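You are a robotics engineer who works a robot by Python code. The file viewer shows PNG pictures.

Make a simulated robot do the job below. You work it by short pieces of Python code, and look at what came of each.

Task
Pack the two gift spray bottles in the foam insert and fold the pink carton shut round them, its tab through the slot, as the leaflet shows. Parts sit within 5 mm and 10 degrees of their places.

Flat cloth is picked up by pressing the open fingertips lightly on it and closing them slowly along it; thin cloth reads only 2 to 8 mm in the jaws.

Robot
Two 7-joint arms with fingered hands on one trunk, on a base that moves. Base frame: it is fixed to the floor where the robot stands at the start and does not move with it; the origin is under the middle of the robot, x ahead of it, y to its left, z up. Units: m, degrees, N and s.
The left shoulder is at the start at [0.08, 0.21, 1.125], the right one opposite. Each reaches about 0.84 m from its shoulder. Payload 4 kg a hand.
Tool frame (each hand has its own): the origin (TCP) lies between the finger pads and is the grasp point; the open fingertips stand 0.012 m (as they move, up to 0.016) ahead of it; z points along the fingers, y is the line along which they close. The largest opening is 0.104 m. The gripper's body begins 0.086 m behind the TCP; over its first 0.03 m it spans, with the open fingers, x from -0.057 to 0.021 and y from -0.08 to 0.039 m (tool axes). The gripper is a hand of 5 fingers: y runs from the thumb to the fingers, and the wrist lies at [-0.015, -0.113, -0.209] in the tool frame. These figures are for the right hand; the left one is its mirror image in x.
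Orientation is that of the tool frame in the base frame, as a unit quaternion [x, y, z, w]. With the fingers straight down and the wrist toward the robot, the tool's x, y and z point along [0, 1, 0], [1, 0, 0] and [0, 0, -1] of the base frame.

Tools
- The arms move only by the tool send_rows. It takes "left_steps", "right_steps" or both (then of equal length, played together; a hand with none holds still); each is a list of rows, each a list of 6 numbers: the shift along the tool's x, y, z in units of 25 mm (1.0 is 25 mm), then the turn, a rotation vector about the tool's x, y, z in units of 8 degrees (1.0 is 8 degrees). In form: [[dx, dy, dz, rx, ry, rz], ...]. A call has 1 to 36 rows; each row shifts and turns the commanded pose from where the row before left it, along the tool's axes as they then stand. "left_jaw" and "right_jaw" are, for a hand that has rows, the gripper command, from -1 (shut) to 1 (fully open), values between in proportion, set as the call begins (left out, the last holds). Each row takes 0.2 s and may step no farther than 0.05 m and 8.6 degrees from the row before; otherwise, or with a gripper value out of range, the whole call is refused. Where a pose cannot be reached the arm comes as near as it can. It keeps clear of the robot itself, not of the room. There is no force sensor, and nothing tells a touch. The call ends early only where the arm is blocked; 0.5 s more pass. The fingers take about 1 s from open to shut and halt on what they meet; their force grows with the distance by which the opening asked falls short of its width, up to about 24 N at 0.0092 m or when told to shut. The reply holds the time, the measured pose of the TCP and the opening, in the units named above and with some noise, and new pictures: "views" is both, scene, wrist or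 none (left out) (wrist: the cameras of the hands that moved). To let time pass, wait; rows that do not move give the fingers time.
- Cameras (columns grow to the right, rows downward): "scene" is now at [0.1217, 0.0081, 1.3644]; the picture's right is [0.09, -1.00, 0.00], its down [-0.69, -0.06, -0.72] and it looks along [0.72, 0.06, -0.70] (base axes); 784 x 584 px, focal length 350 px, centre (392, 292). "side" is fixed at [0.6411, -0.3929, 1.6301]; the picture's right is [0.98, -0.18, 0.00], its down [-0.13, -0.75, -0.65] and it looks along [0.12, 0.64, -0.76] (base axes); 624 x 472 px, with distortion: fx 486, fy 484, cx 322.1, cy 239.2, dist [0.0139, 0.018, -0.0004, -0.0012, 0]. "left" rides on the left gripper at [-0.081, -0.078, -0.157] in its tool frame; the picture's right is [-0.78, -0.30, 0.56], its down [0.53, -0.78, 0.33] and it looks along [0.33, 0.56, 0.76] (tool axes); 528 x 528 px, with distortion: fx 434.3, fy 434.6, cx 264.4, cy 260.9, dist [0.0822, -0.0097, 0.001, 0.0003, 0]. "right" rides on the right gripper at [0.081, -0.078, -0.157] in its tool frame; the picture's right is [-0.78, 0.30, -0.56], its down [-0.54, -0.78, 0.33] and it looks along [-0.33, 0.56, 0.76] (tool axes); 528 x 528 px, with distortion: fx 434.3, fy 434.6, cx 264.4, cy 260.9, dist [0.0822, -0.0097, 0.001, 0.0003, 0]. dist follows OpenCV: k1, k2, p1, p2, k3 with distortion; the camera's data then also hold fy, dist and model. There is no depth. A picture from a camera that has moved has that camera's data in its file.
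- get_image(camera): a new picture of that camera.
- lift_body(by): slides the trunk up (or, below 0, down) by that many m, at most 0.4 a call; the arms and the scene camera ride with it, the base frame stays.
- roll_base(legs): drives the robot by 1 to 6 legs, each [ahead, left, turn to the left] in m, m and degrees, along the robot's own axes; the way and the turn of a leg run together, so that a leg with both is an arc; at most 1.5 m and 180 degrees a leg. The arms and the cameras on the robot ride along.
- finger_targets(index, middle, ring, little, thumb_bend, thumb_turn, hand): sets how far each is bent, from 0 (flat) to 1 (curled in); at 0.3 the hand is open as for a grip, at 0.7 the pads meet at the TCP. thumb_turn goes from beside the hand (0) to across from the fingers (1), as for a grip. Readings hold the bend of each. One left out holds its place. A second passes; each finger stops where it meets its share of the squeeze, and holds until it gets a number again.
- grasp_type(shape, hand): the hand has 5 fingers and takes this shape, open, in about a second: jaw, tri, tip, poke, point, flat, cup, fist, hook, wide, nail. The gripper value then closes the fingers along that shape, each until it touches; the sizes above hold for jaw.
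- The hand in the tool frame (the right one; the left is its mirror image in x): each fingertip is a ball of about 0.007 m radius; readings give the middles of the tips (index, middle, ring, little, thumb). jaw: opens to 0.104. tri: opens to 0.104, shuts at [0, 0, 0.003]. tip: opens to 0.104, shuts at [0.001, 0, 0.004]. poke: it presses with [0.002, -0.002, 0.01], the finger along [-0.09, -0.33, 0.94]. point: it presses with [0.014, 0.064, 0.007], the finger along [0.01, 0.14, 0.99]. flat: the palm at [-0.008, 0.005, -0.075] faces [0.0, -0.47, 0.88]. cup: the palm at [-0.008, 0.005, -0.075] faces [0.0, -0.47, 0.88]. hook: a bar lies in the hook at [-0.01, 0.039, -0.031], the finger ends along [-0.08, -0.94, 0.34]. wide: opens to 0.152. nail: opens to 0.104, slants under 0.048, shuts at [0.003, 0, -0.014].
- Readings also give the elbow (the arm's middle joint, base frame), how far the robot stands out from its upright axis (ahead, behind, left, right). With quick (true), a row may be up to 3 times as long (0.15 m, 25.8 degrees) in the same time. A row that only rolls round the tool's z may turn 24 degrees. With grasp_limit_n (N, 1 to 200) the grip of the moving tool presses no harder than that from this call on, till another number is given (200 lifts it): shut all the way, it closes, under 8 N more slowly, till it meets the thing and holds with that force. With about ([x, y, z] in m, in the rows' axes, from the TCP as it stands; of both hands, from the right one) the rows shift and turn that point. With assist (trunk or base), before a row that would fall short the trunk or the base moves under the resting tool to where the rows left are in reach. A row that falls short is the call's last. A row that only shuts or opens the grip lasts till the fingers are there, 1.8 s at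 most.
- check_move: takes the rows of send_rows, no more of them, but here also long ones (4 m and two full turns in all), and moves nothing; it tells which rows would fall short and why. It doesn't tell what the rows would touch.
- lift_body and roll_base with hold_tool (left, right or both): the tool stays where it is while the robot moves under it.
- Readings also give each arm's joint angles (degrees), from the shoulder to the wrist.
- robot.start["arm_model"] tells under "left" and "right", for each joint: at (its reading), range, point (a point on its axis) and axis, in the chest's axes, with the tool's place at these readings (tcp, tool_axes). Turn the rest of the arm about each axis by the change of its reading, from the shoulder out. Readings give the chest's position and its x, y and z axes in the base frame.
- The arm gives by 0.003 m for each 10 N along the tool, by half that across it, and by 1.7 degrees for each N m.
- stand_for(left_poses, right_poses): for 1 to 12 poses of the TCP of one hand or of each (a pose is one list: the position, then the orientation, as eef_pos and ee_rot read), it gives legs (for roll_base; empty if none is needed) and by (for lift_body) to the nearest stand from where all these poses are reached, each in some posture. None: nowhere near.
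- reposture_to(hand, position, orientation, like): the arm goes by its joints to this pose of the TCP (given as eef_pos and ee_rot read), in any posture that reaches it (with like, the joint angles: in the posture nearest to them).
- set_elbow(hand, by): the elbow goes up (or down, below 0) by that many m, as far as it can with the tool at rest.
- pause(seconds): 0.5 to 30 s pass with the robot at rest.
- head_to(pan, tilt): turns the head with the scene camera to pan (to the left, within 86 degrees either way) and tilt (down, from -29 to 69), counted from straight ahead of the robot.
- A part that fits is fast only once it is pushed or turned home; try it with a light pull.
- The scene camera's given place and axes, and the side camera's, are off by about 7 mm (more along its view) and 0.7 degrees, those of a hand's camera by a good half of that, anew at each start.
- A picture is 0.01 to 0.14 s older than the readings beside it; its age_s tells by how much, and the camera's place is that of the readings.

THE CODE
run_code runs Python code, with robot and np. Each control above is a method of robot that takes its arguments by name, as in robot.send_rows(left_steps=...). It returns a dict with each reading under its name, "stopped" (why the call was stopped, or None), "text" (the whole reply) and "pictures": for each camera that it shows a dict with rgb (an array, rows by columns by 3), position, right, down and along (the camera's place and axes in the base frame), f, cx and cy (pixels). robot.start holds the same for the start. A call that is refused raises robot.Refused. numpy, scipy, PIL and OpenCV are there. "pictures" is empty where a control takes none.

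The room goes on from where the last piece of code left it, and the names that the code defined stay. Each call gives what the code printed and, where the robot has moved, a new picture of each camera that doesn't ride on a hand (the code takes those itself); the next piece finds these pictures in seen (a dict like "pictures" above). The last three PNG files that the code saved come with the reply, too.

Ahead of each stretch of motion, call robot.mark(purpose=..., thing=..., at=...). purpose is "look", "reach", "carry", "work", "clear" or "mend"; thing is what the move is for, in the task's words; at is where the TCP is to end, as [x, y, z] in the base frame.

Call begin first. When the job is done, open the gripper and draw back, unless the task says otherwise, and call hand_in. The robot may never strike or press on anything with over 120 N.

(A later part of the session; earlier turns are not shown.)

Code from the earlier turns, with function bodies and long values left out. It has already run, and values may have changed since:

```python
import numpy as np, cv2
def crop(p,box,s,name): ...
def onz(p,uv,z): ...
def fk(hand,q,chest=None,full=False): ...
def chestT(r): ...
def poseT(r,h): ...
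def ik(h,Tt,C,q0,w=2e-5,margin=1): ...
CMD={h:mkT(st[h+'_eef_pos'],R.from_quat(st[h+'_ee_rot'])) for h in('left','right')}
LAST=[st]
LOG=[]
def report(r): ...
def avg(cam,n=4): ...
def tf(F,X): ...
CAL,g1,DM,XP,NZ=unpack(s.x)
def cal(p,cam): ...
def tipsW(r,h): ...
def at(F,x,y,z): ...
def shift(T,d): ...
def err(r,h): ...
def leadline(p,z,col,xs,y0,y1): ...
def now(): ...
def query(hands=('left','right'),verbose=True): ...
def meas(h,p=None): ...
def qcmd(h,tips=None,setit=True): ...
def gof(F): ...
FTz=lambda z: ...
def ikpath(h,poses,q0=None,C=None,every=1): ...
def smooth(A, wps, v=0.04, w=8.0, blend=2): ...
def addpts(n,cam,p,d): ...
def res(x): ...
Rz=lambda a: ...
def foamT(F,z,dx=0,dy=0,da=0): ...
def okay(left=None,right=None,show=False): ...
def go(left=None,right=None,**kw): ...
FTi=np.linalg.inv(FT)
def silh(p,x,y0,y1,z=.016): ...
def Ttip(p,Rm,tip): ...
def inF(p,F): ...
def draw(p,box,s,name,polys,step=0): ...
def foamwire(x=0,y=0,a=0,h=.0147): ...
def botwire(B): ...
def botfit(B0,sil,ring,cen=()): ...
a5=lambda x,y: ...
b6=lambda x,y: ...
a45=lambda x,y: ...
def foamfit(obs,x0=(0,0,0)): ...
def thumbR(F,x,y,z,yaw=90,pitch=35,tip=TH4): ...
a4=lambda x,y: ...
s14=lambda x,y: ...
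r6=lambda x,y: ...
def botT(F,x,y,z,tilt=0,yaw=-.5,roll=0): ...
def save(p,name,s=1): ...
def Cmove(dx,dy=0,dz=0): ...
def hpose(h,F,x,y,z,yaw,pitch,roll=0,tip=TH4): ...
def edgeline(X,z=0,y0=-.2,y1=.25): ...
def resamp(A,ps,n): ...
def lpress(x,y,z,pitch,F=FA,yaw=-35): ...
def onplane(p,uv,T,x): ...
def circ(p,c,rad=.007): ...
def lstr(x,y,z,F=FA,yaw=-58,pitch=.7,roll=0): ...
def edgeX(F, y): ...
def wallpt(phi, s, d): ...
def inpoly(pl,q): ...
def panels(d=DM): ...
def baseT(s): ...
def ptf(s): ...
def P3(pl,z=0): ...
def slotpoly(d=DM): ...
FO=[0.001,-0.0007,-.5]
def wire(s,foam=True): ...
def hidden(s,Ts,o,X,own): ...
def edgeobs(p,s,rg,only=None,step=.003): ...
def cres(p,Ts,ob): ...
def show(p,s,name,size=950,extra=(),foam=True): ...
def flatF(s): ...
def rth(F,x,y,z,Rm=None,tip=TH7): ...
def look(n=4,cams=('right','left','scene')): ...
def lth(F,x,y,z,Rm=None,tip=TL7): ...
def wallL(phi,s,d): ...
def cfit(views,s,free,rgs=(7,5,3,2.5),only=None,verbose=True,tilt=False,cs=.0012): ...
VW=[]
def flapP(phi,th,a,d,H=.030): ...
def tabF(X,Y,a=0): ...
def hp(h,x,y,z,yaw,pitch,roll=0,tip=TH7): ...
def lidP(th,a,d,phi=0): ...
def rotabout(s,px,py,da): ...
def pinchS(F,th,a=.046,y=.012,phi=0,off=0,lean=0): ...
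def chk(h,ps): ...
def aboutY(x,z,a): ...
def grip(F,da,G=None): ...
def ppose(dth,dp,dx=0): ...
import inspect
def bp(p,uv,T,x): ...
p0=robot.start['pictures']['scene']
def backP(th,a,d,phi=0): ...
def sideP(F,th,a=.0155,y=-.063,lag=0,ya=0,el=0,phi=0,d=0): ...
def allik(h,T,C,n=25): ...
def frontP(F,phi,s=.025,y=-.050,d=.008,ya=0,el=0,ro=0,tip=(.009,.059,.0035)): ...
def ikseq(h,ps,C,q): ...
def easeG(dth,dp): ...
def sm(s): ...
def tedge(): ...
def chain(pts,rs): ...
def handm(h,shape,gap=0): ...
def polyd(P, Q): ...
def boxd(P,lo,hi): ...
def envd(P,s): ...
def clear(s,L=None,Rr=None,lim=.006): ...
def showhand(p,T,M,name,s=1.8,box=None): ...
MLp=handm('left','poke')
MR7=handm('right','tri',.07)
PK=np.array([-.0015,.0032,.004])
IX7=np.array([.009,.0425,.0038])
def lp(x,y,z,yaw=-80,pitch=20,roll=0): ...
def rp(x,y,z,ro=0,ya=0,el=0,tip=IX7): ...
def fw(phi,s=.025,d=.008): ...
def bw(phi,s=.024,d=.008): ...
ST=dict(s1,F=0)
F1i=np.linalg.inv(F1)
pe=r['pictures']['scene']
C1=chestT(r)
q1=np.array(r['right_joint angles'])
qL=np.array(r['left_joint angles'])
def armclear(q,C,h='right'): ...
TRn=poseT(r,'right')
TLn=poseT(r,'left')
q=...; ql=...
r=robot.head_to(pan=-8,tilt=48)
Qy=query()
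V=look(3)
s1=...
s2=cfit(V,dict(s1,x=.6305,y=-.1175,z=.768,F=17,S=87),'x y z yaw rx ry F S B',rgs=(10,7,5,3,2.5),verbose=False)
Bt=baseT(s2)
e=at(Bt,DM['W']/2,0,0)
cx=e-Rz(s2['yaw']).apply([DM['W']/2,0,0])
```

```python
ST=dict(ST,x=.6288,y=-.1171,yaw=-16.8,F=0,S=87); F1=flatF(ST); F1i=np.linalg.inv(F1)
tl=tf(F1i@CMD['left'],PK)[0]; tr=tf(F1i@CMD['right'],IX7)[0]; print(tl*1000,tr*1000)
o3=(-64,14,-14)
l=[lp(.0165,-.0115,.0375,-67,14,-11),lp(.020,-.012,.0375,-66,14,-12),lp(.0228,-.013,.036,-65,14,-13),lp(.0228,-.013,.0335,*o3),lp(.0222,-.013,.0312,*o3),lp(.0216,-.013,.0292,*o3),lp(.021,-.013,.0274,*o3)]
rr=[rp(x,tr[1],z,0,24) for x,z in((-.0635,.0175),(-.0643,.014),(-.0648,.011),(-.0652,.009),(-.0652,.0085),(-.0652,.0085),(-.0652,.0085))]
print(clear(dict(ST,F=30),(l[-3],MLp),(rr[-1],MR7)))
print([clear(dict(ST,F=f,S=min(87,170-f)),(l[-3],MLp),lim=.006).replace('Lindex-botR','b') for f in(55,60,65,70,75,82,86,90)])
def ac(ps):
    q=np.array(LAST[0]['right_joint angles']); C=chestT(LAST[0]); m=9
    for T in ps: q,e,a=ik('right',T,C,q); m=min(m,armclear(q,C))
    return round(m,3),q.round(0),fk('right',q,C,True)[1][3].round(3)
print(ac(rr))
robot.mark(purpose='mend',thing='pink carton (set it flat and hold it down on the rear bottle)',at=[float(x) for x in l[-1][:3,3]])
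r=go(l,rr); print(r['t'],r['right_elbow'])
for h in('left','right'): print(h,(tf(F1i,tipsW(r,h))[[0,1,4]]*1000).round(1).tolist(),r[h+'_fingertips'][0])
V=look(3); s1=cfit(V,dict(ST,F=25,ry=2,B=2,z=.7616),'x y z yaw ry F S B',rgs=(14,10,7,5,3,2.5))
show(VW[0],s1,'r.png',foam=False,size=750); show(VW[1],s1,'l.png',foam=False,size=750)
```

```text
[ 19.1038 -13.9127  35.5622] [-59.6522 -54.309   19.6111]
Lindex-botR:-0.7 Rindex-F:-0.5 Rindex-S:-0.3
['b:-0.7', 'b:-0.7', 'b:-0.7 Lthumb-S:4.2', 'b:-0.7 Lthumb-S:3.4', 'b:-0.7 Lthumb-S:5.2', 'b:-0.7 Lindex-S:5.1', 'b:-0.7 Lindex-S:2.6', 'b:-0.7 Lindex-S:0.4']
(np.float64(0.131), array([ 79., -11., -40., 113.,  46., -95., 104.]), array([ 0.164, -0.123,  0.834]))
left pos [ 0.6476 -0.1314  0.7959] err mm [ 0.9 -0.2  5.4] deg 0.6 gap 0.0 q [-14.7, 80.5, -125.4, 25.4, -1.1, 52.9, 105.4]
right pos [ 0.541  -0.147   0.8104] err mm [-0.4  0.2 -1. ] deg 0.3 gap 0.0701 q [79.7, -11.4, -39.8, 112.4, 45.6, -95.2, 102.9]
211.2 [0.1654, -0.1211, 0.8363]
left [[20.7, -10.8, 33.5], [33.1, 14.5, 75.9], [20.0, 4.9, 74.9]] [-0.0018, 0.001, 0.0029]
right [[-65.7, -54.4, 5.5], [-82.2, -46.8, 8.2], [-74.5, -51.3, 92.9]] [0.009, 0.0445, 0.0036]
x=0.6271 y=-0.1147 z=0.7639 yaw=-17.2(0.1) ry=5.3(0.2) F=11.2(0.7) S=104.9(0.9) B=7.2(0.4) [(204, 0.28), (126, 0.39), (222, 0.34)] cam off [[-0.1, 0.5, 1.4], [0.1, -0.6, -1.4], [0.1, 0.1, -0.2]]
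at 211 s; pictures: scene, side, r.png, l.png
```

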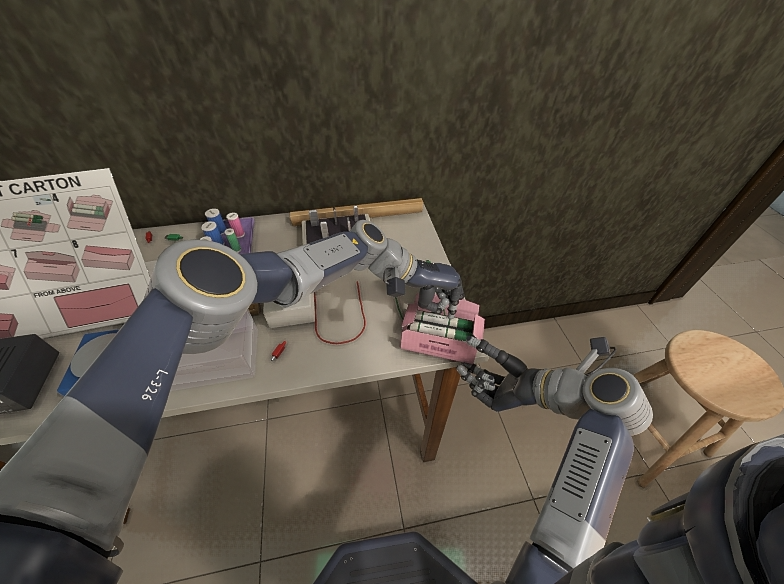

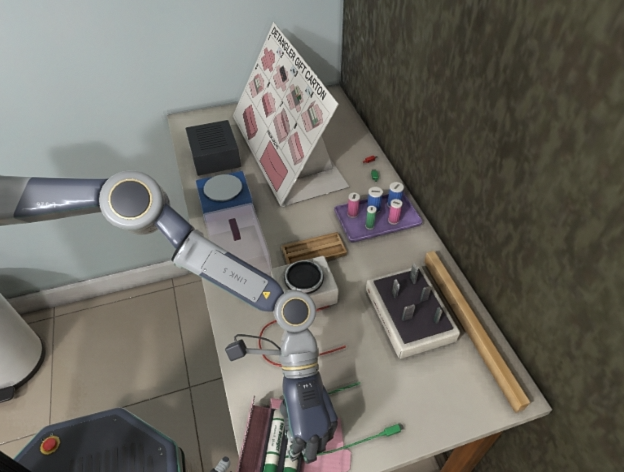

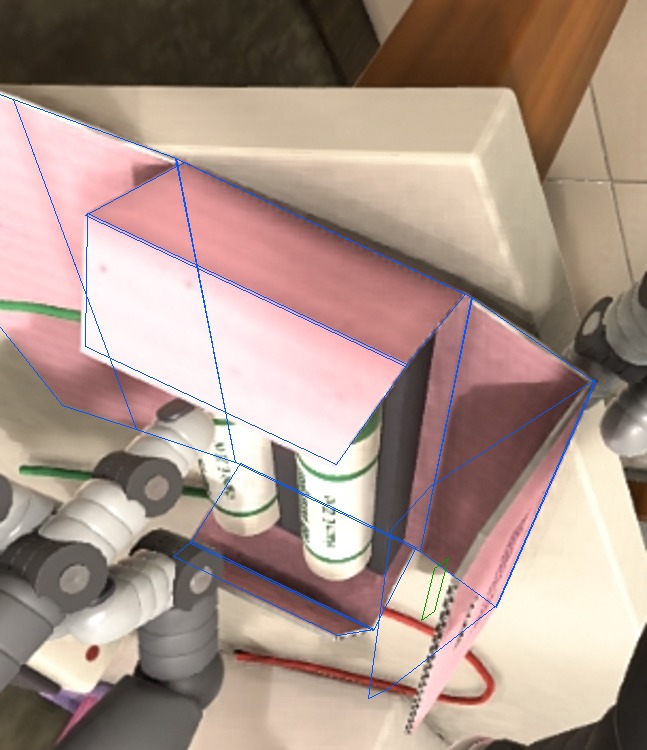

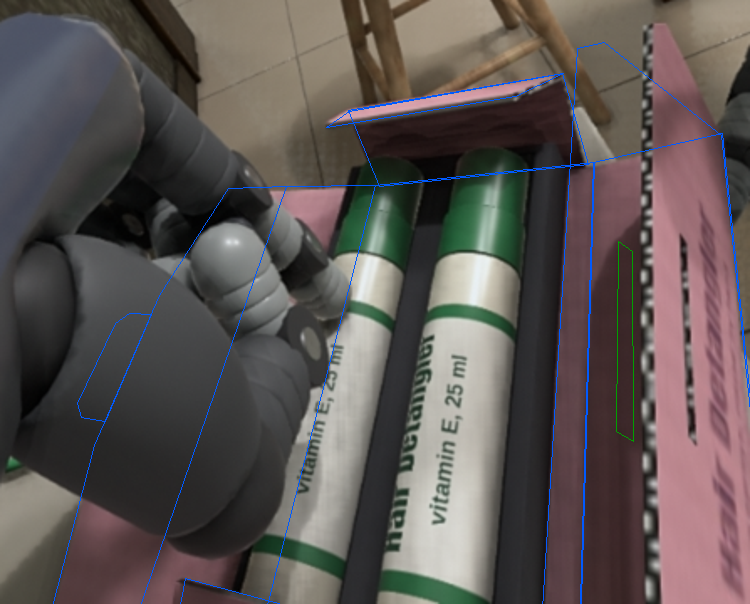

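```python
for f,S_ in((12,87),(16,84),(20,80)):
    s2=cfit(V,dict(s1,F=f,S=S_),'x y z yaw rx ry F S B',rgs=(7,5,3,2.5))
s2=cfit(V,dict(s1,F=14,S=86),'x y z yaw rx ry F S B',rgs=(7,5,3,2.5))
crop(V[0],(130,170,300,330),5.5,'r.png')
show(VW[0],s2,'r2.png',foam=True,size=900)
for x in LOG[-34:]:
    print(x['t'],'L',x['left_shape'],x['left_finger_gap'],(np.array(x['left_fingertips'])[[0,4]]*1000).round(1).tolist(),'R',x['right_shape'],(np.array(x['right_fingertips'])[[0,4]]*1000).round(1).tolist())
```

```text
x=0.6278 y=-0.1151 z=0.7638 yaw=-17.4(0.0) rx=-0.1(0.1) ry=5.1(0.2) F=8.9(0.5) S=88.8(0.5) B=6.7(0.4) [(227, 0.21), (160, 0.37), (266, 0.32)] cam off [[0.4, 0.6, 1.1], [0.3, -0.8, -1.2], [-0.6, 0.2, 0.2]]
x=0.6278 y=-0.1151 z=0.7637 yaw=-17.4(0.0) rx=-0.1(0.1) ry=5.1(0.2) F=9.1(0.5) S=88.6(0.5) B=6.8(0.4) [(229, 0.21), (160, 0.38), (265, 0.31)] cam off [[0.3, 0.5, 1.0], [0.3, -0.8, -1.2], [-0.6, 0.3, 0.2]]
x=0.6278 y=-0.1151 z=0.7638 yaw=-17.4(0.0) rx=-0.1(0.1) ry=5.1(0.2) F=8.9(0.5) S=88.8(0.5) B=6.7(0.4) [(228, 0.21), (161, 0.35), (265, 0.32)] cam off [[0.4, 0.5, 1.1], [0.3, -0.8, -1.2], [-0.6, 0.2, 0.2]]
x=0.6278 y=-0.1151 z=0.7637 yaw=-17.4(0.0) rx=-0.1(0.1) ry=5.1(0.2) F=9.0(0.5) S=88.7(0.5) B=6.8(0.4) [(230, 0.22), (160, 0.37), (265, 0.31)] cam off [[0.3, 0.5, 1.0], [0.3, -0.8, -1.2], [-0.6, 0.3, 0.2]]
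95.7 L tri 0.029 [[-7.8, 20.3, 3.1], [0.7, -21.2, 3.2]] R jaw [[6.1, 26.0, 4.1], [-0.1, -28.2, 3.4]]
103.3 L tri 0.0685 [[-7.6, 41.5, 3.8], [0.2, -42.9, 3.0]] R jaw [[6.1, 26.0, 4.1], [-0.1, -28.2, 3.4]]
106.5 L tri 0.0706 [[-9.5, 44.0, 4.3], [0.2, -42.9, 3.0]] R fingers [[10.4, 85.6, -13.0], [4.2, -32.4, 5.3]]
107.5 L tri 0.0688 [[-9.2, 40.2, 4.2], [0.2, -42.9, 3.0]] R fingers [[10.4, 85.6, -13.0], [-1.5, -36.9, 5.4]]
109.2 L tri 0.0981 [[-8.4, 57.2, 3.0], [0.0, -59.5, 1.8]] R fingers [[10.4, 85.6, -13.0], [-2.2, -39.3, 5.8]]
111.6 L tri 0.0977 [[-8.4, 57.2, 3.0], [0.5, -59.4, 2.1]] R fingers [[10.4, 85.6, -13.0], [-2.2, -39.3, 5.8]]
114.5 L tri 0.0966 [[-8.4, 57.2, 3.0], [-0.1, -59.0, 1.1]] R jaw [[6.5, 41.4, 4.0], [0.3, -43.3, 2.6]]
117.4 L tri 0.1011 [[-8.4, 57.2, 3.0], [-0.8, -59.0, 1.7]] R jaw [[6.5, 41.4, 4.0], [0.2, -47.3, 2.5]]
119.1 L tri 0.0987 [[-8.4, 57.2, 3.0], [0.2, -60.2, 1.3]] R jaw [[6.5, 41.4, 4.0], [-0.2, -42.2, 2.7]]
120.6 L tri 0.1024 [[-8.4, 57.2, 3.0], [-0.5, -59.0, 2.3]] R jaw [[6.5, 41.4, 4.0], [-0.3, -43.1, 3.0]]
122.3 L tri 0.098 [[-8.4, 57.2, 3.0], [-0.4, -60.0, 1.9]] R jaw [[6.5, 41.4, 4.0], [-0.3, -43.1, 3.0]]
125.9 L tri 0.07 [[-9.3, 42.0, 4.2], [0.1, -42.5, 3.4]] R jaw [[6.5, 41.4, 4.0], [0.0, -39.5, 3.3]]
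128.7 L tri 0.0704 [[-9.3, 42.0, 4.2], [0.3, -42.1, 2.7]] R jaw [[6.5, 41.4, 4.0], [0.3, -43.3, 1.9]]
131.0 L tri 0.0695 [[-9.3, 42.0, 4.2], [0.3, -42.1, 2.7]] R jaw [[6.5, 41.4, 4.0], [0.7, -42.5, 4.0]]
133.4 L tri 0.0701 [[-9.3, 42.0, 4.2], [0.2, -43.0, 3.1]] R jaw [[6.5, 41.4, 4.0], [-0.7, -42.4, 3.1]]
134.8 L tri 0.0713 [[-9.3, 42.0, 4.2], [2.8, -44.1, 3.2]] R jaw [[6.5, 41.4, 4.0], [-0.7, -42.4, 3.1]]
137.2 L tri 0.0712 [[-9.3, 42.0, 4.2], [-0.1, -43.1, 3.0]] R jaw [[6.5, 41.4, 4.0], [-0.3, -43.0, 3.4]]
139.3 L tri 0.0697 [[-9.3, 42.0, 4.2], [-1.3, -42.1, 2.5]] R jaw [[6.5, 41.4, 4.0], [0.8, -42.1, 2.7]]
140.4 L tri 0.0716 [[-9.3, 42.0, 4.2], [-1.3, -42.1, 2.5]] R jaw [[6.5, 41.4, 4.0], [2.6, -43.5, 3.2]]
150.0 L tri 0.0699 [[-9.3, 42.0, 4.2], [-0.3, -43.7, 3.0]] R jaw [[6.5, 41.4, 4.0], [-0.6, -42.5, 3.0]]
153.4 L tri 0.0699 [[-9.3, 42.0, 4.2], [-0.3, -43.7, 3.0]] R jaw [[6.5, 41.4, 4.0], [-0.4, -43.0, 3.0]]
156.9 L tri 0.0734 [[-9.3, 42.0, 4.2], [-0.5, -43.2, 4.2]] R jaw [[6.5, 41.4, 4.0], [0.3, -42.9, 2.5]]
162.1 L tri 0.0725 [[-9.3, 42.0, 4.2], [-1.0, -41.5, 0.4]] R jaw [[6.5, 41.4, 4.0], [0.3, -42.9, 2.5]]
166.3 L tri 0.0721 [[-9.3, 42.0, 4.2], [-0.7, -41.6, 0.9]] R jaw [[6.5, 41.4, 4.0], [-0.3, -42.1, 3.0]]
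168.2 L tri 0.0697 [[-9.3, 42.0, 4.2], [-0.7, -44.7, 3.4]] R jaw [[5.9, 28.4, 4.0], [0.1, -29.8, 2.2]]
169.7 L tri 0.0697 [[-9.3, 42.0, 4.2], [-0.7, -44.7, 3.4]] R jaw [[5.3, 4.4, 3.7], [0.3, -11.1, 3.0]]
175.4 L tri 0.0697 [[-9.3, 42.0, 4.2], [-0.7, -44.7, 3.4]] R jaw [[1.7, 1.8, 4.4], [-3.0, -10.6, 3.3]]
177.9 L tri 0.0697 [[-9.3, 42.0, 4.2], [-0.7, -44.7, 3.4]] R jaw [[8.2, 3.8, 3.6], [0.7, -8.9, 3.4]]
184.9 L poke 0.0 [[-2.9, 0.7, 3.2], [-6.1, -2.6, -41.0]] R jaw [[8.2, 1.7, 4.0], [0.1, -9.8, 3.1]]
186.2 L poke 0.0 [[-2.9, 0.7, 3.2], [-6.1, -2.6, -41.0]] R jaw [[8.0, 0.7, 2.6], [0.1, -9.8, 3.1]]
191.8 L poke 0.0 [[-2.9, 0.7, 3.2], [-6.1, -2.6, -41.0]] R jaw [[5.8, 21.6, 3.9], [-0.1, -23.0, 3.6]]
197.7 L poke 0.0 [[-1.7, 1.6, 3.7], [-6.1, -2.6, -41.0]] R tri [[9.1, 41.5, 4.2], [-0.2, -42.9, 2.8]]
202.6 L poke 0.0 [[-1.6, 0.1, 3.4], [-6.1, -2.6, -41.0]] R tri [[10.1, 41.0, 4.0], [-0.2, -42.9, 2.8]]
211.2 L poke 0.0 [[-1.8, 1.0, 2.9], [-6.1, -2.6, -41.0]] R tri [[9.0, 44.5, 3.6], [-0.2, -42.9, 2.8]]
at 211 s; pictures: r.png, r2.png
```

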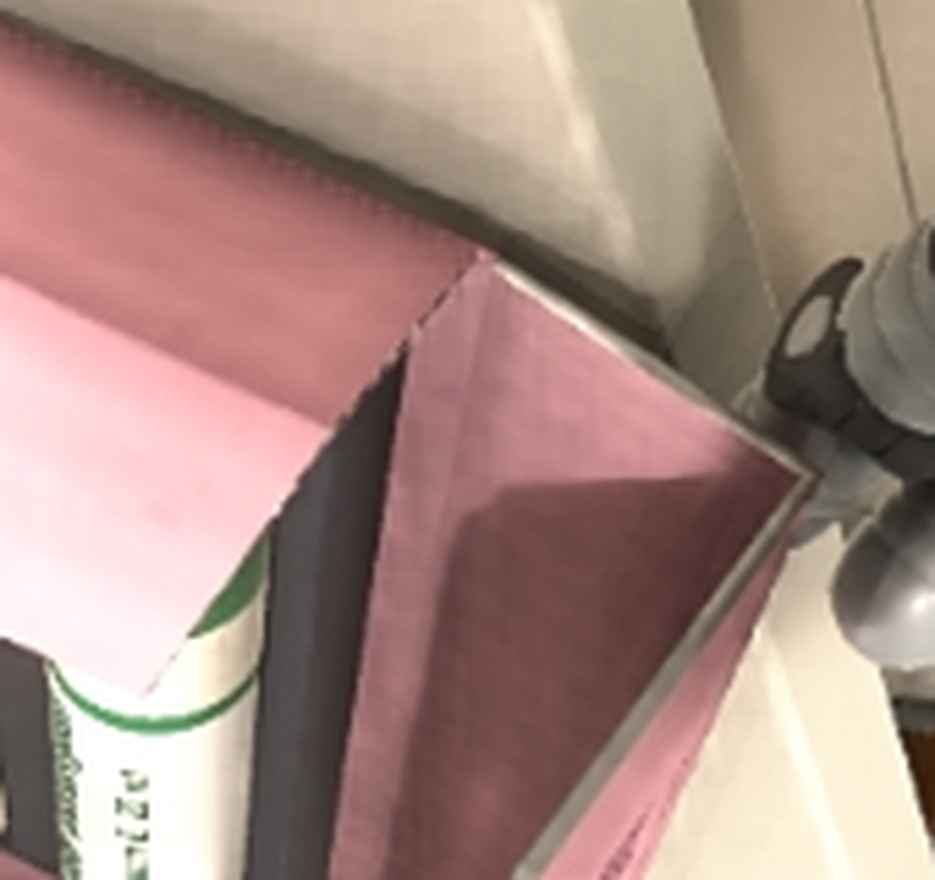

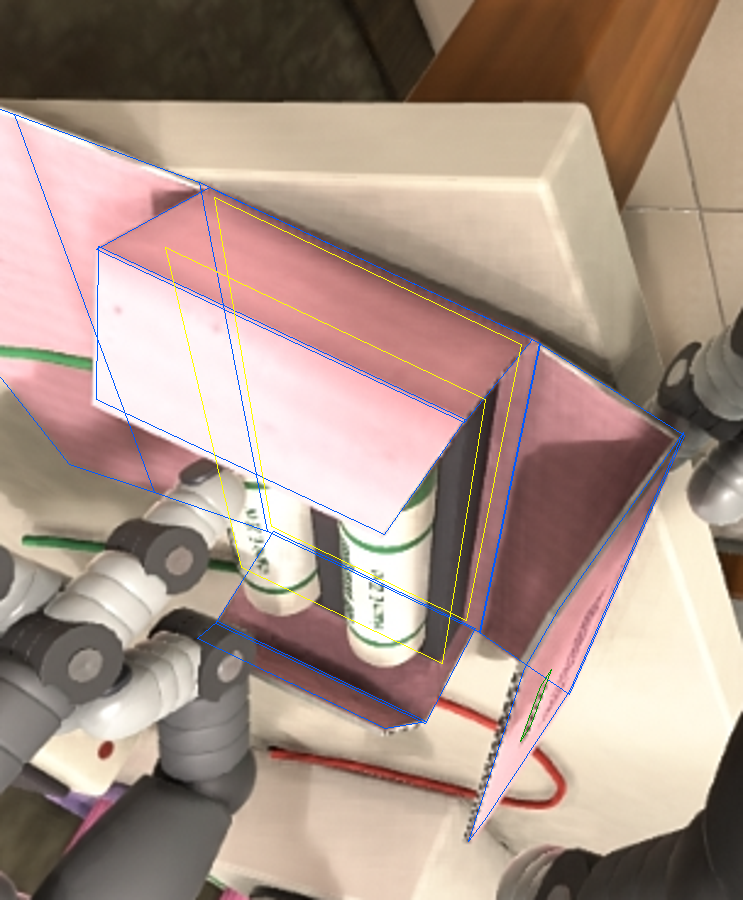

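```python
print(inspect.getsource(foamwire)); print(FO)
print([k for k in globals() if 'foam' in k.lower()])
Bt=baseT(s2)
def fover(p,s,fo,name,size=900):
    Bt=baseT(s); ex=[(tf(Bt,X),c) for X,c in foamwire(*fo)]
    show(p,s,name,size=size,extra=ex,foam=False)
fover(VW[0],s2,(FO[0]+.003,)+tuple(FO[1:]),'r.png'); fover(VW[1],s2,(FO[0]+.003,)+tuple(FO[1:]),'l.png')
```

```text
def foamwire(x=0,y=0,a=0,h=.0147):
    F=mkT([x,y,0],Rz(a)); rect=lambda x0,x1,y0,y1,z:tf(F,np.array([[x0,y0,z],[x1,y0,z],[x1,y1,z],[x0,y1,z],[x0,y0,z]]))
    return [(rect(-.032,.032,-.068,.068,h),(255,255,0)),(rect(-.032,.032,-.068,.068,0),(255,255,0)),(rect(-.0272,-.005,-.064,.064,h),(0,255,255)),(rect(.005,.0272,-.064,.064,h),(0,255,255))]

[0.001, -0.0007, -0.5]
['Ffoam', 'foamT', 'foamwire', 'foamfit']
at 211 s; pictures: r.png, l.png
```

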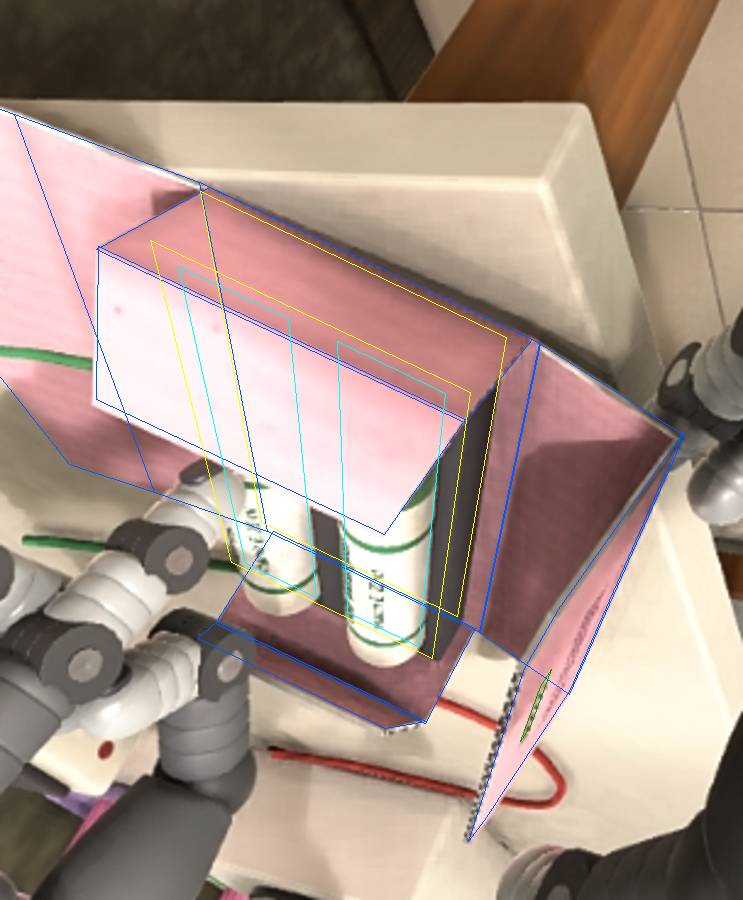

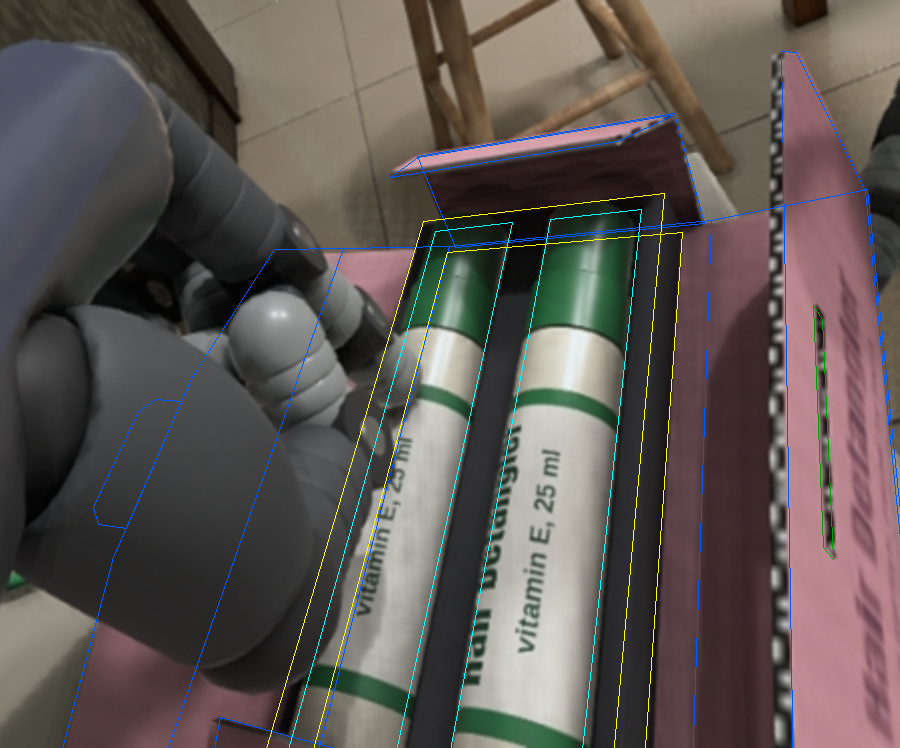

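```python
l=[lp(x,-.013,z,*o3) for x,z in((.0200,.0285),(.0187,.0292),(.0172,.0292),(.0157,.0289),(.0143,.0288))]
robot.mark(purpose='mend',thing='foam insert (back to the middle) and pink carton (flat)',at=[float(x) for x in l[-1][:3,3]])
r=go(l); print(r['t'],r['right_elbow'])
for h in('left','right'): print(h,(tf(F1i,tipsW(r,h))[[0,1,4]]*1000).round(1).tolist(),r[h+'_fingertips'][0])
V=look(3)
for f,ry in((25,0),(12,4)):
    s1=cfit(V,dict(s2,F=f,ry=ry,B=ry+1,z=.7604+.0006*ry),'x y z yaw ry F S B',rgs=(10,7,5,3,2.5))
    if f==25: sA=s1; VA=list(VW)
fover(VA[0],sA,(0.001,-.0007,0),'r.png',750); fover(VA[1],sA,(0.001,-.0007,0),'l.png',750)
```

```text
left pos [ 0.6441 -0.1294  0.7969] err mm [ 3.8 -0.1  5. ] deg 0.4 gap 0.0 q [-13.0, 81.6, -125.4, 29.5, -1.4, 50.4, 105.4]
right pos [ 0.5408 -0.1466  0.8102] err mm [-0.6  0.6 -1.2] deg 0.3 gap 0.0695 q [79.7, -11.7, -39.7, 112.7, 45.5, -95.4, 102.9]
212.7 [0.1661, -0.1183, 0.8343]
left [[17.6, -11.2, 33.8], [28.9, 15.3, 77.1], [15.8, 5.6, 75.9]] [-0.0015, 0.0023, 0.0038]
right [[-66.0, -53.8, 8.2], [-82.6, -46.6, 8.0], [-74.6, -50.9, 92.7]] [0.009, 0.0416, 0.0039]
x=0.6268 y=-0.1146 z=0.7627 yaw=-17.3(0.1) ry=4.2(0.2) F=15.8(0.6) S=97.4(0.7) B=6.0(0.4) [(206, 0.22), (146, 0.38), (254, 0.38)] cam off [[-0.0, 0.6, 0.7], [0.2, -0.7, -0.9], [-0.1, 0.1, 0.1]]
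x=0.6274 y=-0.1148 z=0.7628 yaw=-17.4(0.0) ry=4.1(0.2) F=14.2(0.5) S=88.8(0.4) B=5.8(0.4) [(231, 0.28), (173, 0.35), (258, 0.24)] cam off [[0.4, 0.4, 0.8], [0.3, -0.9, -0.7], [-0.7, 0.5, -0.1]]
at 213 s; pictures: scene, side, r.png, l.png
```

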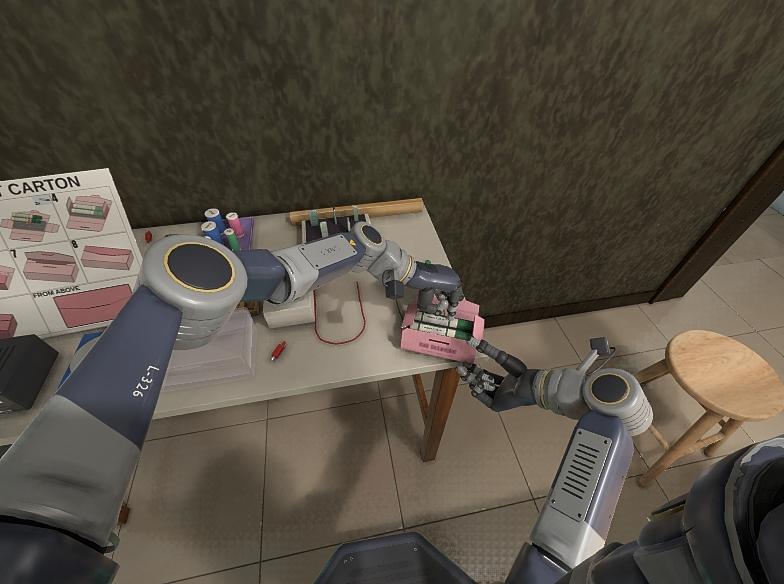

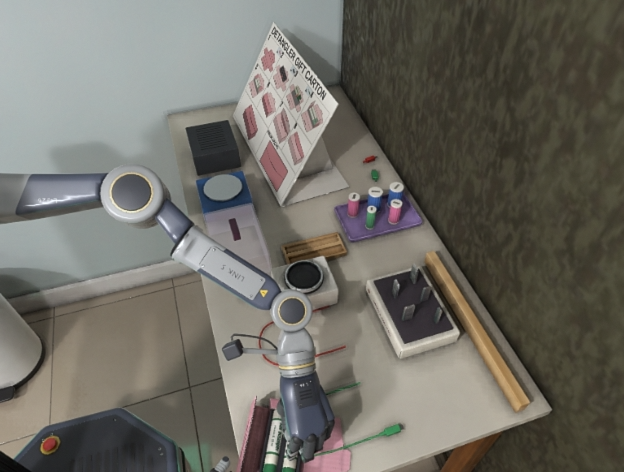

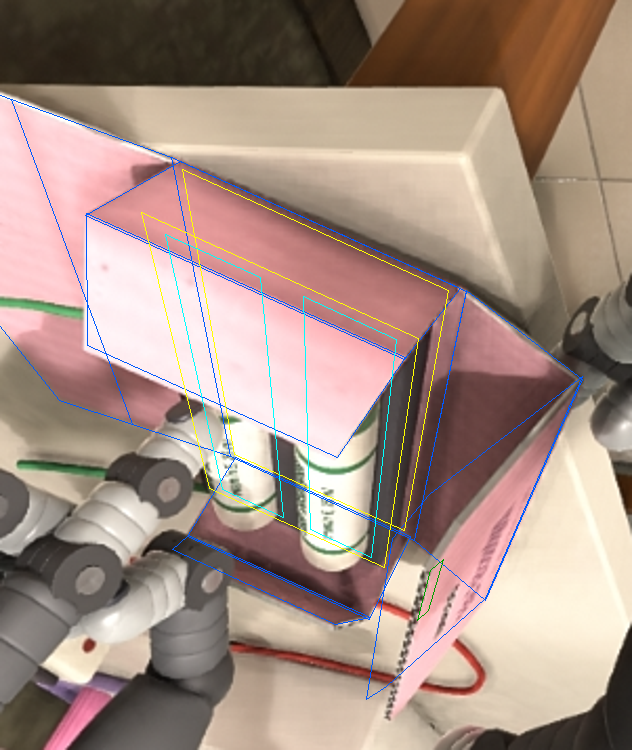

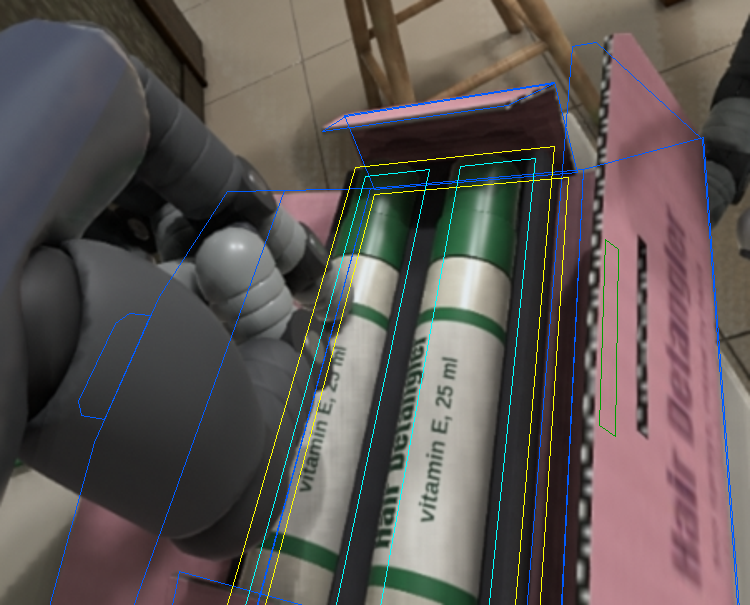

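```python
print(r['chest position'],r['chest axes'],r['left_bend'],r['left_fingertips'])
Qy=query()
print(clear(s1,(poseT(r,'left'),MLp),(poseT(r,'right'),MR7),lim=.012))
sc=cal(avg('scene',8),'scene'); crop(sc,(380,270,510,380),7,'s.png')
crop(V[0],(40,130,300,400),3.4,'r.png'); save(V[1],'l.png',1.7)
```

```text
[0.1006, 0.0122, 1.1273] [[0.9958, 0.0914, -0.0022], [-0.0914, 0.9958, 0.0006], [0.0023, -0.0004, 1.0]] [0.7, 0.93, 0.95, 0.96, 1.0, 1.0] [[-0.0015, 0.0023, 0.0038], [0.0091, -0.0042, -0.0466], [0.0255, -0.0077, -0.057], [0.0375, -0.0097, -0.0611], [-0.0061, -0.0026, -0.041]]
left true cmd - my cmd mm [0.1 0.  0.1] deg [ 0.   -0.01  0.03] rms 0.25
right true cmd - my cmd mm [-0.   0.1 -0.1] deg [-0.02  0.02 -0.06] rms 0.25
Rindex-F:-1.5 Rindex-S:-0.0 Lindex-botR:0.2 Rindex-table:8.2 Rmid-S:8.6 Rmid-F:8.6 Lindex-foam:10.9
at 213 s; pictures: scene, side, s.png, r.png, l.png
```

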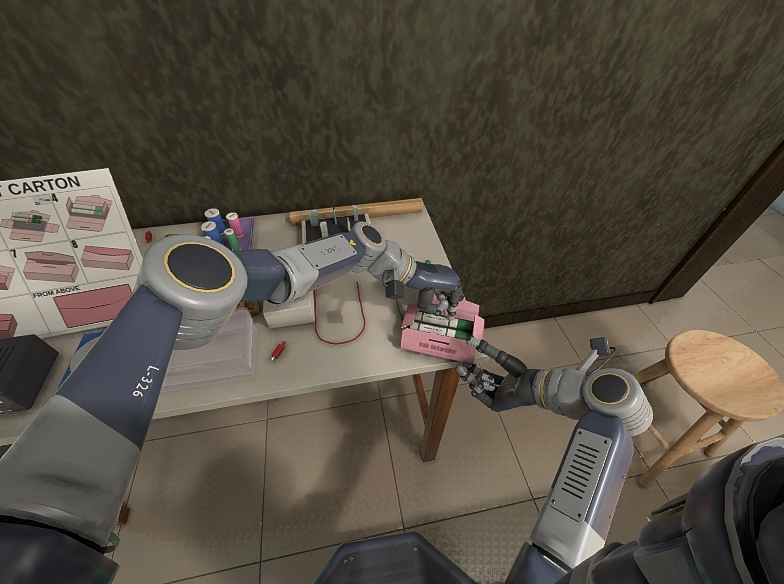

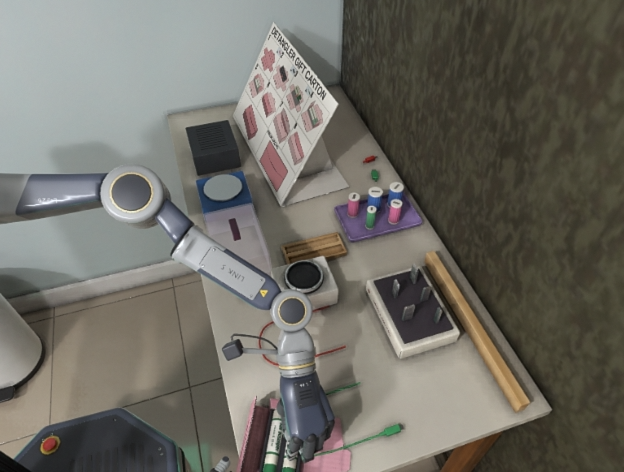

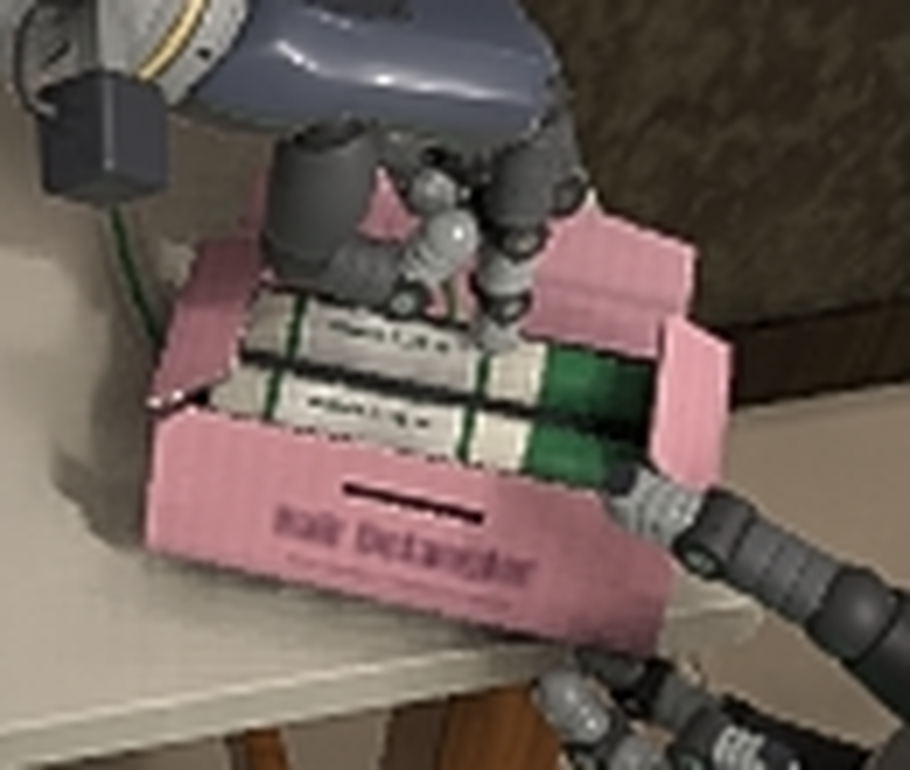

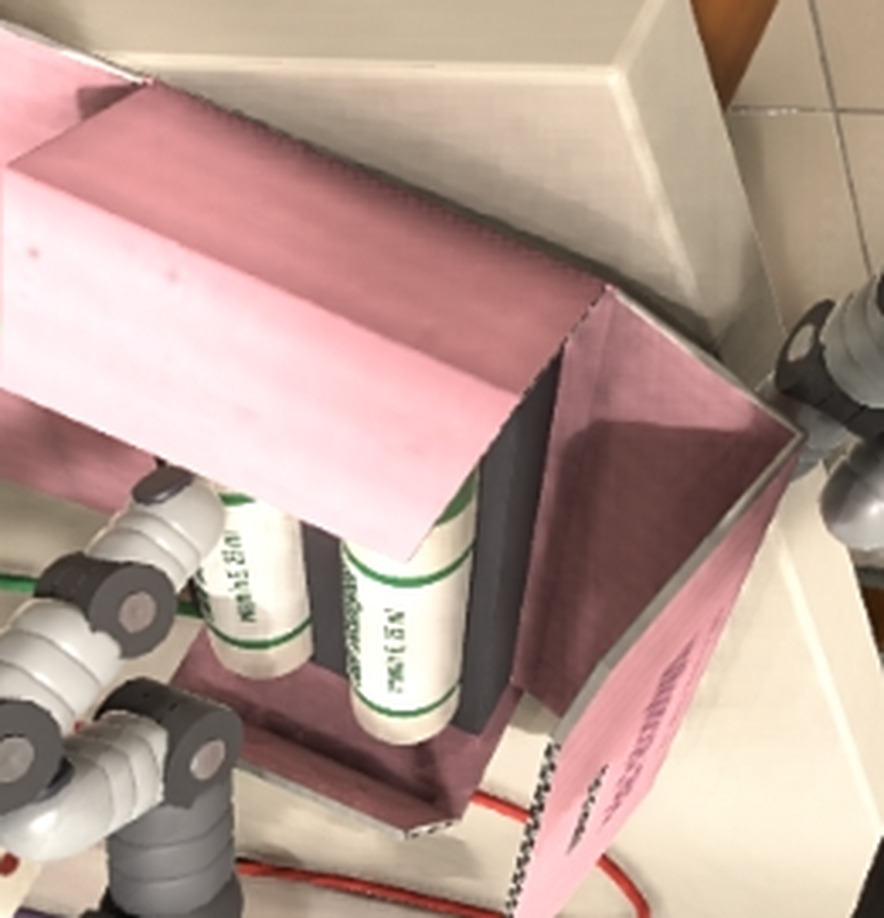

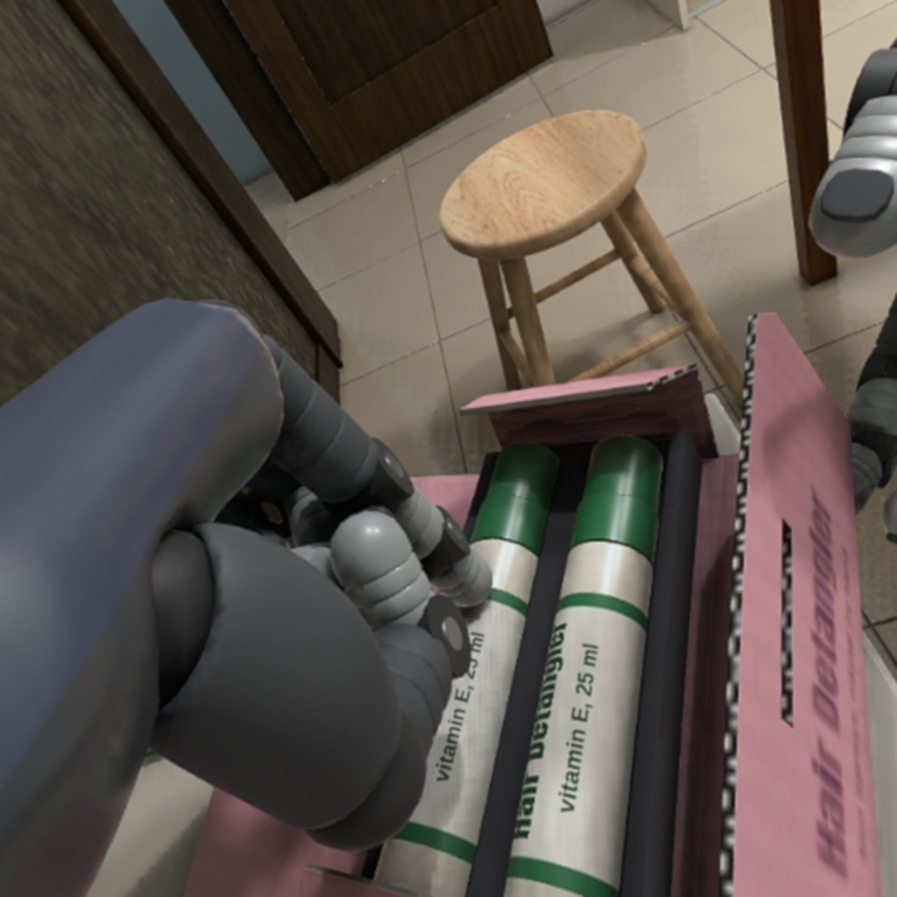

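```python
Tb=poseT(r,'left')
l=[lp(x,-.013,z,*o3) for x,z in((.0158,.0302),(.0172,.0316))]
r=go(l); print(r['t'],'moved',((poseT(r,'left')-Tb)[:3,3]*1000).round(1),r['chest position'])
for h in('left','right'): print(h,(tf(F1i,tipsW(r,h))[[0,1,4]]*1000).round(1).tolist(),r[h+'_fingertips'][0])
V=look(3)
s1=cfit(V,dict(s1,F=14,S=88.8),'x y z yaw rx ry F S B',rgs=(7,5,3,2.5))
fover(VW[0],s1,(0.003,-.0007,0),'r.png',900); fover(VW[1],s1,(0.003,-.0007,0),'l.png',900)
```

```text
left pos [ 0.6438 -0.1295  0.7973] err mm [0.8 0.6 2.6] deg 0.2 gap 0.0 q [-13.3, 81.6, -125.5, 29.0, -1.5, 51.0, 105.6]
right pos [ 0.5406 -0.1468  0.8106] err mm [-0.8  0.4 -0.8] deg 0.3 gap 0.0704 q [79.7, -11.6, -39.7, 112.7, 45.5, -95.4, 102.9]
213.6 moved [-0.3 -0.1  0.4] [0.1004, 0.0121, 1.1273]
left [[13.5, -7.9, 35.6], [28.8, 14.9, 77.5], [15.6, 6.7, 74.9]] [-0.0037, -0.0021, 0.0018]
right [[-66.3, -53.8, 8.9], [-82.7, -46.7, 8.4], [-74.8, -51.2, 93.1]] [0.0088, 0.0413, 0.0041]
x=0.6265 y=-0.1138 z=0.7642 yaw=-17.6(0.0) rx=-0.1(0.1) ry=5.9(0.2) F=13.2(0.5) S=88.8(0.4) B=7.6(0.4) [(233, 0.31), (170, 0.35), (260, 0.26)] cam off [[-0.3, 1.0, 1.1], [1.4, -1.7, -1.0], [-1.1, 0.7, -0.3]]
at 214 s; pictures: scene, side, r.png, l.png
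```

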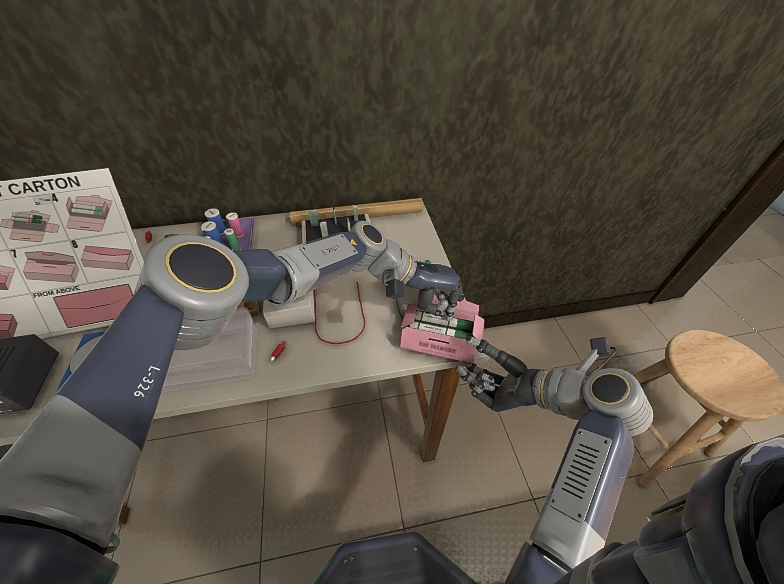

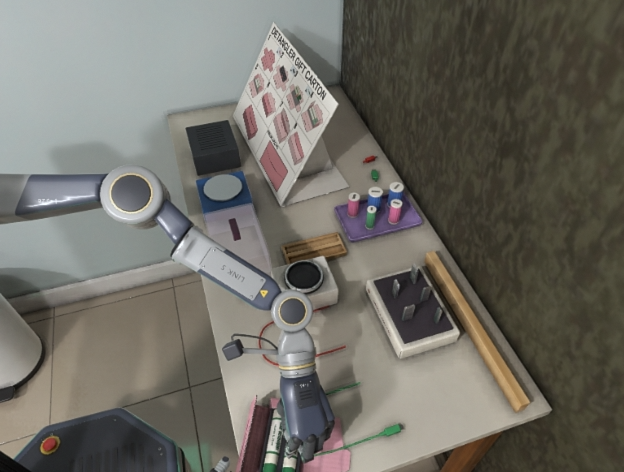

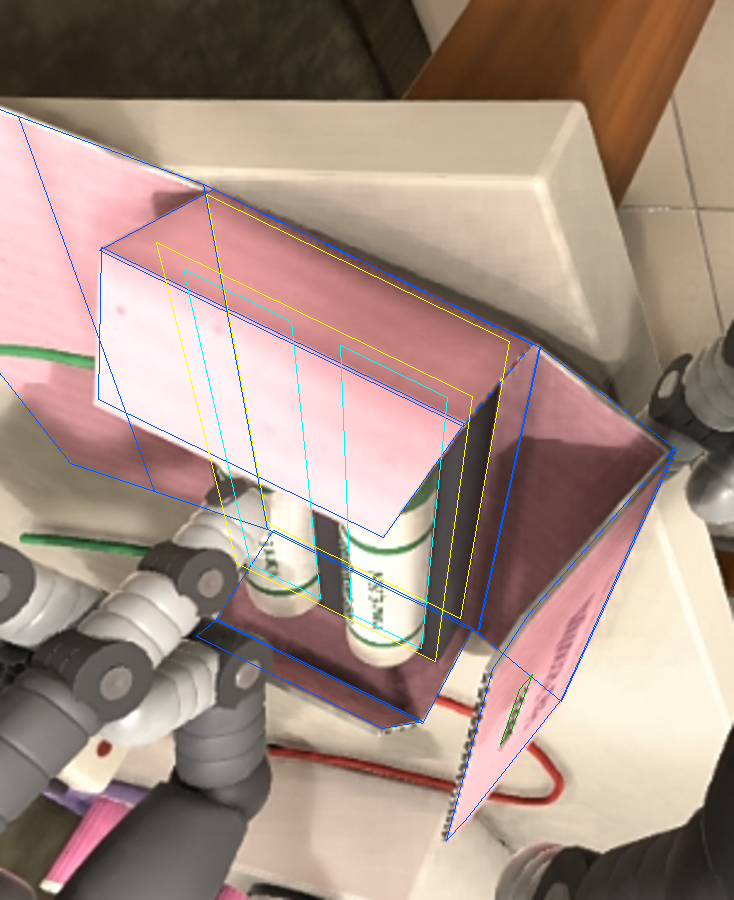

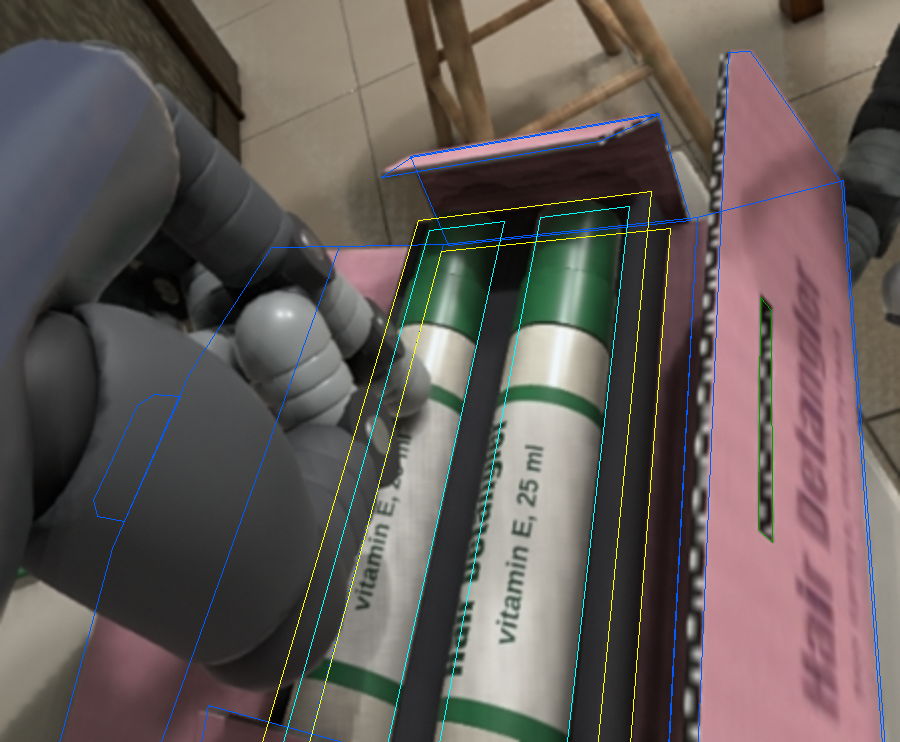

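```python
tr=tf(F1i@CMD['right'],IX7)[0]
rr=[rp(tr[0]-.0012*k,tr[1],tr[2]-.0045*k,0,24) for k in(1,2,3)]
print(clear(dict(s1,ry=0,z=.7604,F=5,B=0),None,(rr[-1],MR7)),ac(rr))
r=go(right=rr); print(r['t'])
for h in('left','right'): print(h,(tf(F1i,tipsW(r,h))[[0,1,4]]*1000).round(1).tolist(),r[h+'_fingertips'][0])
V=look(3)
for f,ry in((10,0),(2,5)):
    sx=cfit(V,dict(s1,F=f,ry=ry,B=ry+1,z=.7604+.0006*ry),'x y z yaw rx ry F S B',rgs=(10,7,5,3,2.5))
crop(V[0],(40,130,330,420),3.2,'r.png')
```

```text
Rindex-F:-0.6 Rindex-S:0.1 (np.float64(0.136), array([ 80., -13., -39., 111.,  45., -94., 100.]), array([ 0.162, -0.113,  0.839]))
left pos [ 0.6431 -0.1299  0.7948] err mm [0.1 0.2 0.1] deg 0.1 gap 0.0 q [-13.4, 81.4, -125.6, 28.8, -1.6, 51.1, 105.6]
right pos [ 0.5377 -0.145   0.7976] err mm [-0.2  1.2 -0.3] deg 0.2 gap 0.0705 q [79.6, -13.6, -38.0, 111.2, 44.7, -94.5, 99.3]
214.7
left [[13.0, -8.5, 33.1], [28.3, 14.2, 75.1], [15.1, 6.0, 72.5]] [-0.0037, -0.0021, 0.0018]
right [[-69.4, -53.0, -4.1], [-85.9, -45.9, -4.6], [-78.2, -50.3, 80.1]] [0.0088, 0.0413, 0.0041]
x=0.6272 y=-0.1143 z=0.7608 yaw=-17.3(0.0) rx=0.1(0.1) ry=0.2(0.2) F=3.9(0.7) S=89.6(0.6) B=3.0(0.4) [(192, 0.35), (170, 0.32), (279, 0.23)] cam off [[-1.5, 0.5, 1.1], [0.9, -0.4, -1.4], [0.5, -0.1, 0.3]]
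x=0.6272 y=-0.1143 z=0.7609 yaw=-17.3(0.0) rx=0.1(0.1) ry=0.2(0.2) F=3.8(0.7) S=89.7(0.6) B=3.1(0.4) [(193, 0.37), (170, 0.32), (279, 0.23)] cam off [[-1.4, 0.5, 1.2], [0.9, -0.4, -1.3], [0.5, -0.1, 0.3]]
at 215 s; pictures: scene, side, r.png
```

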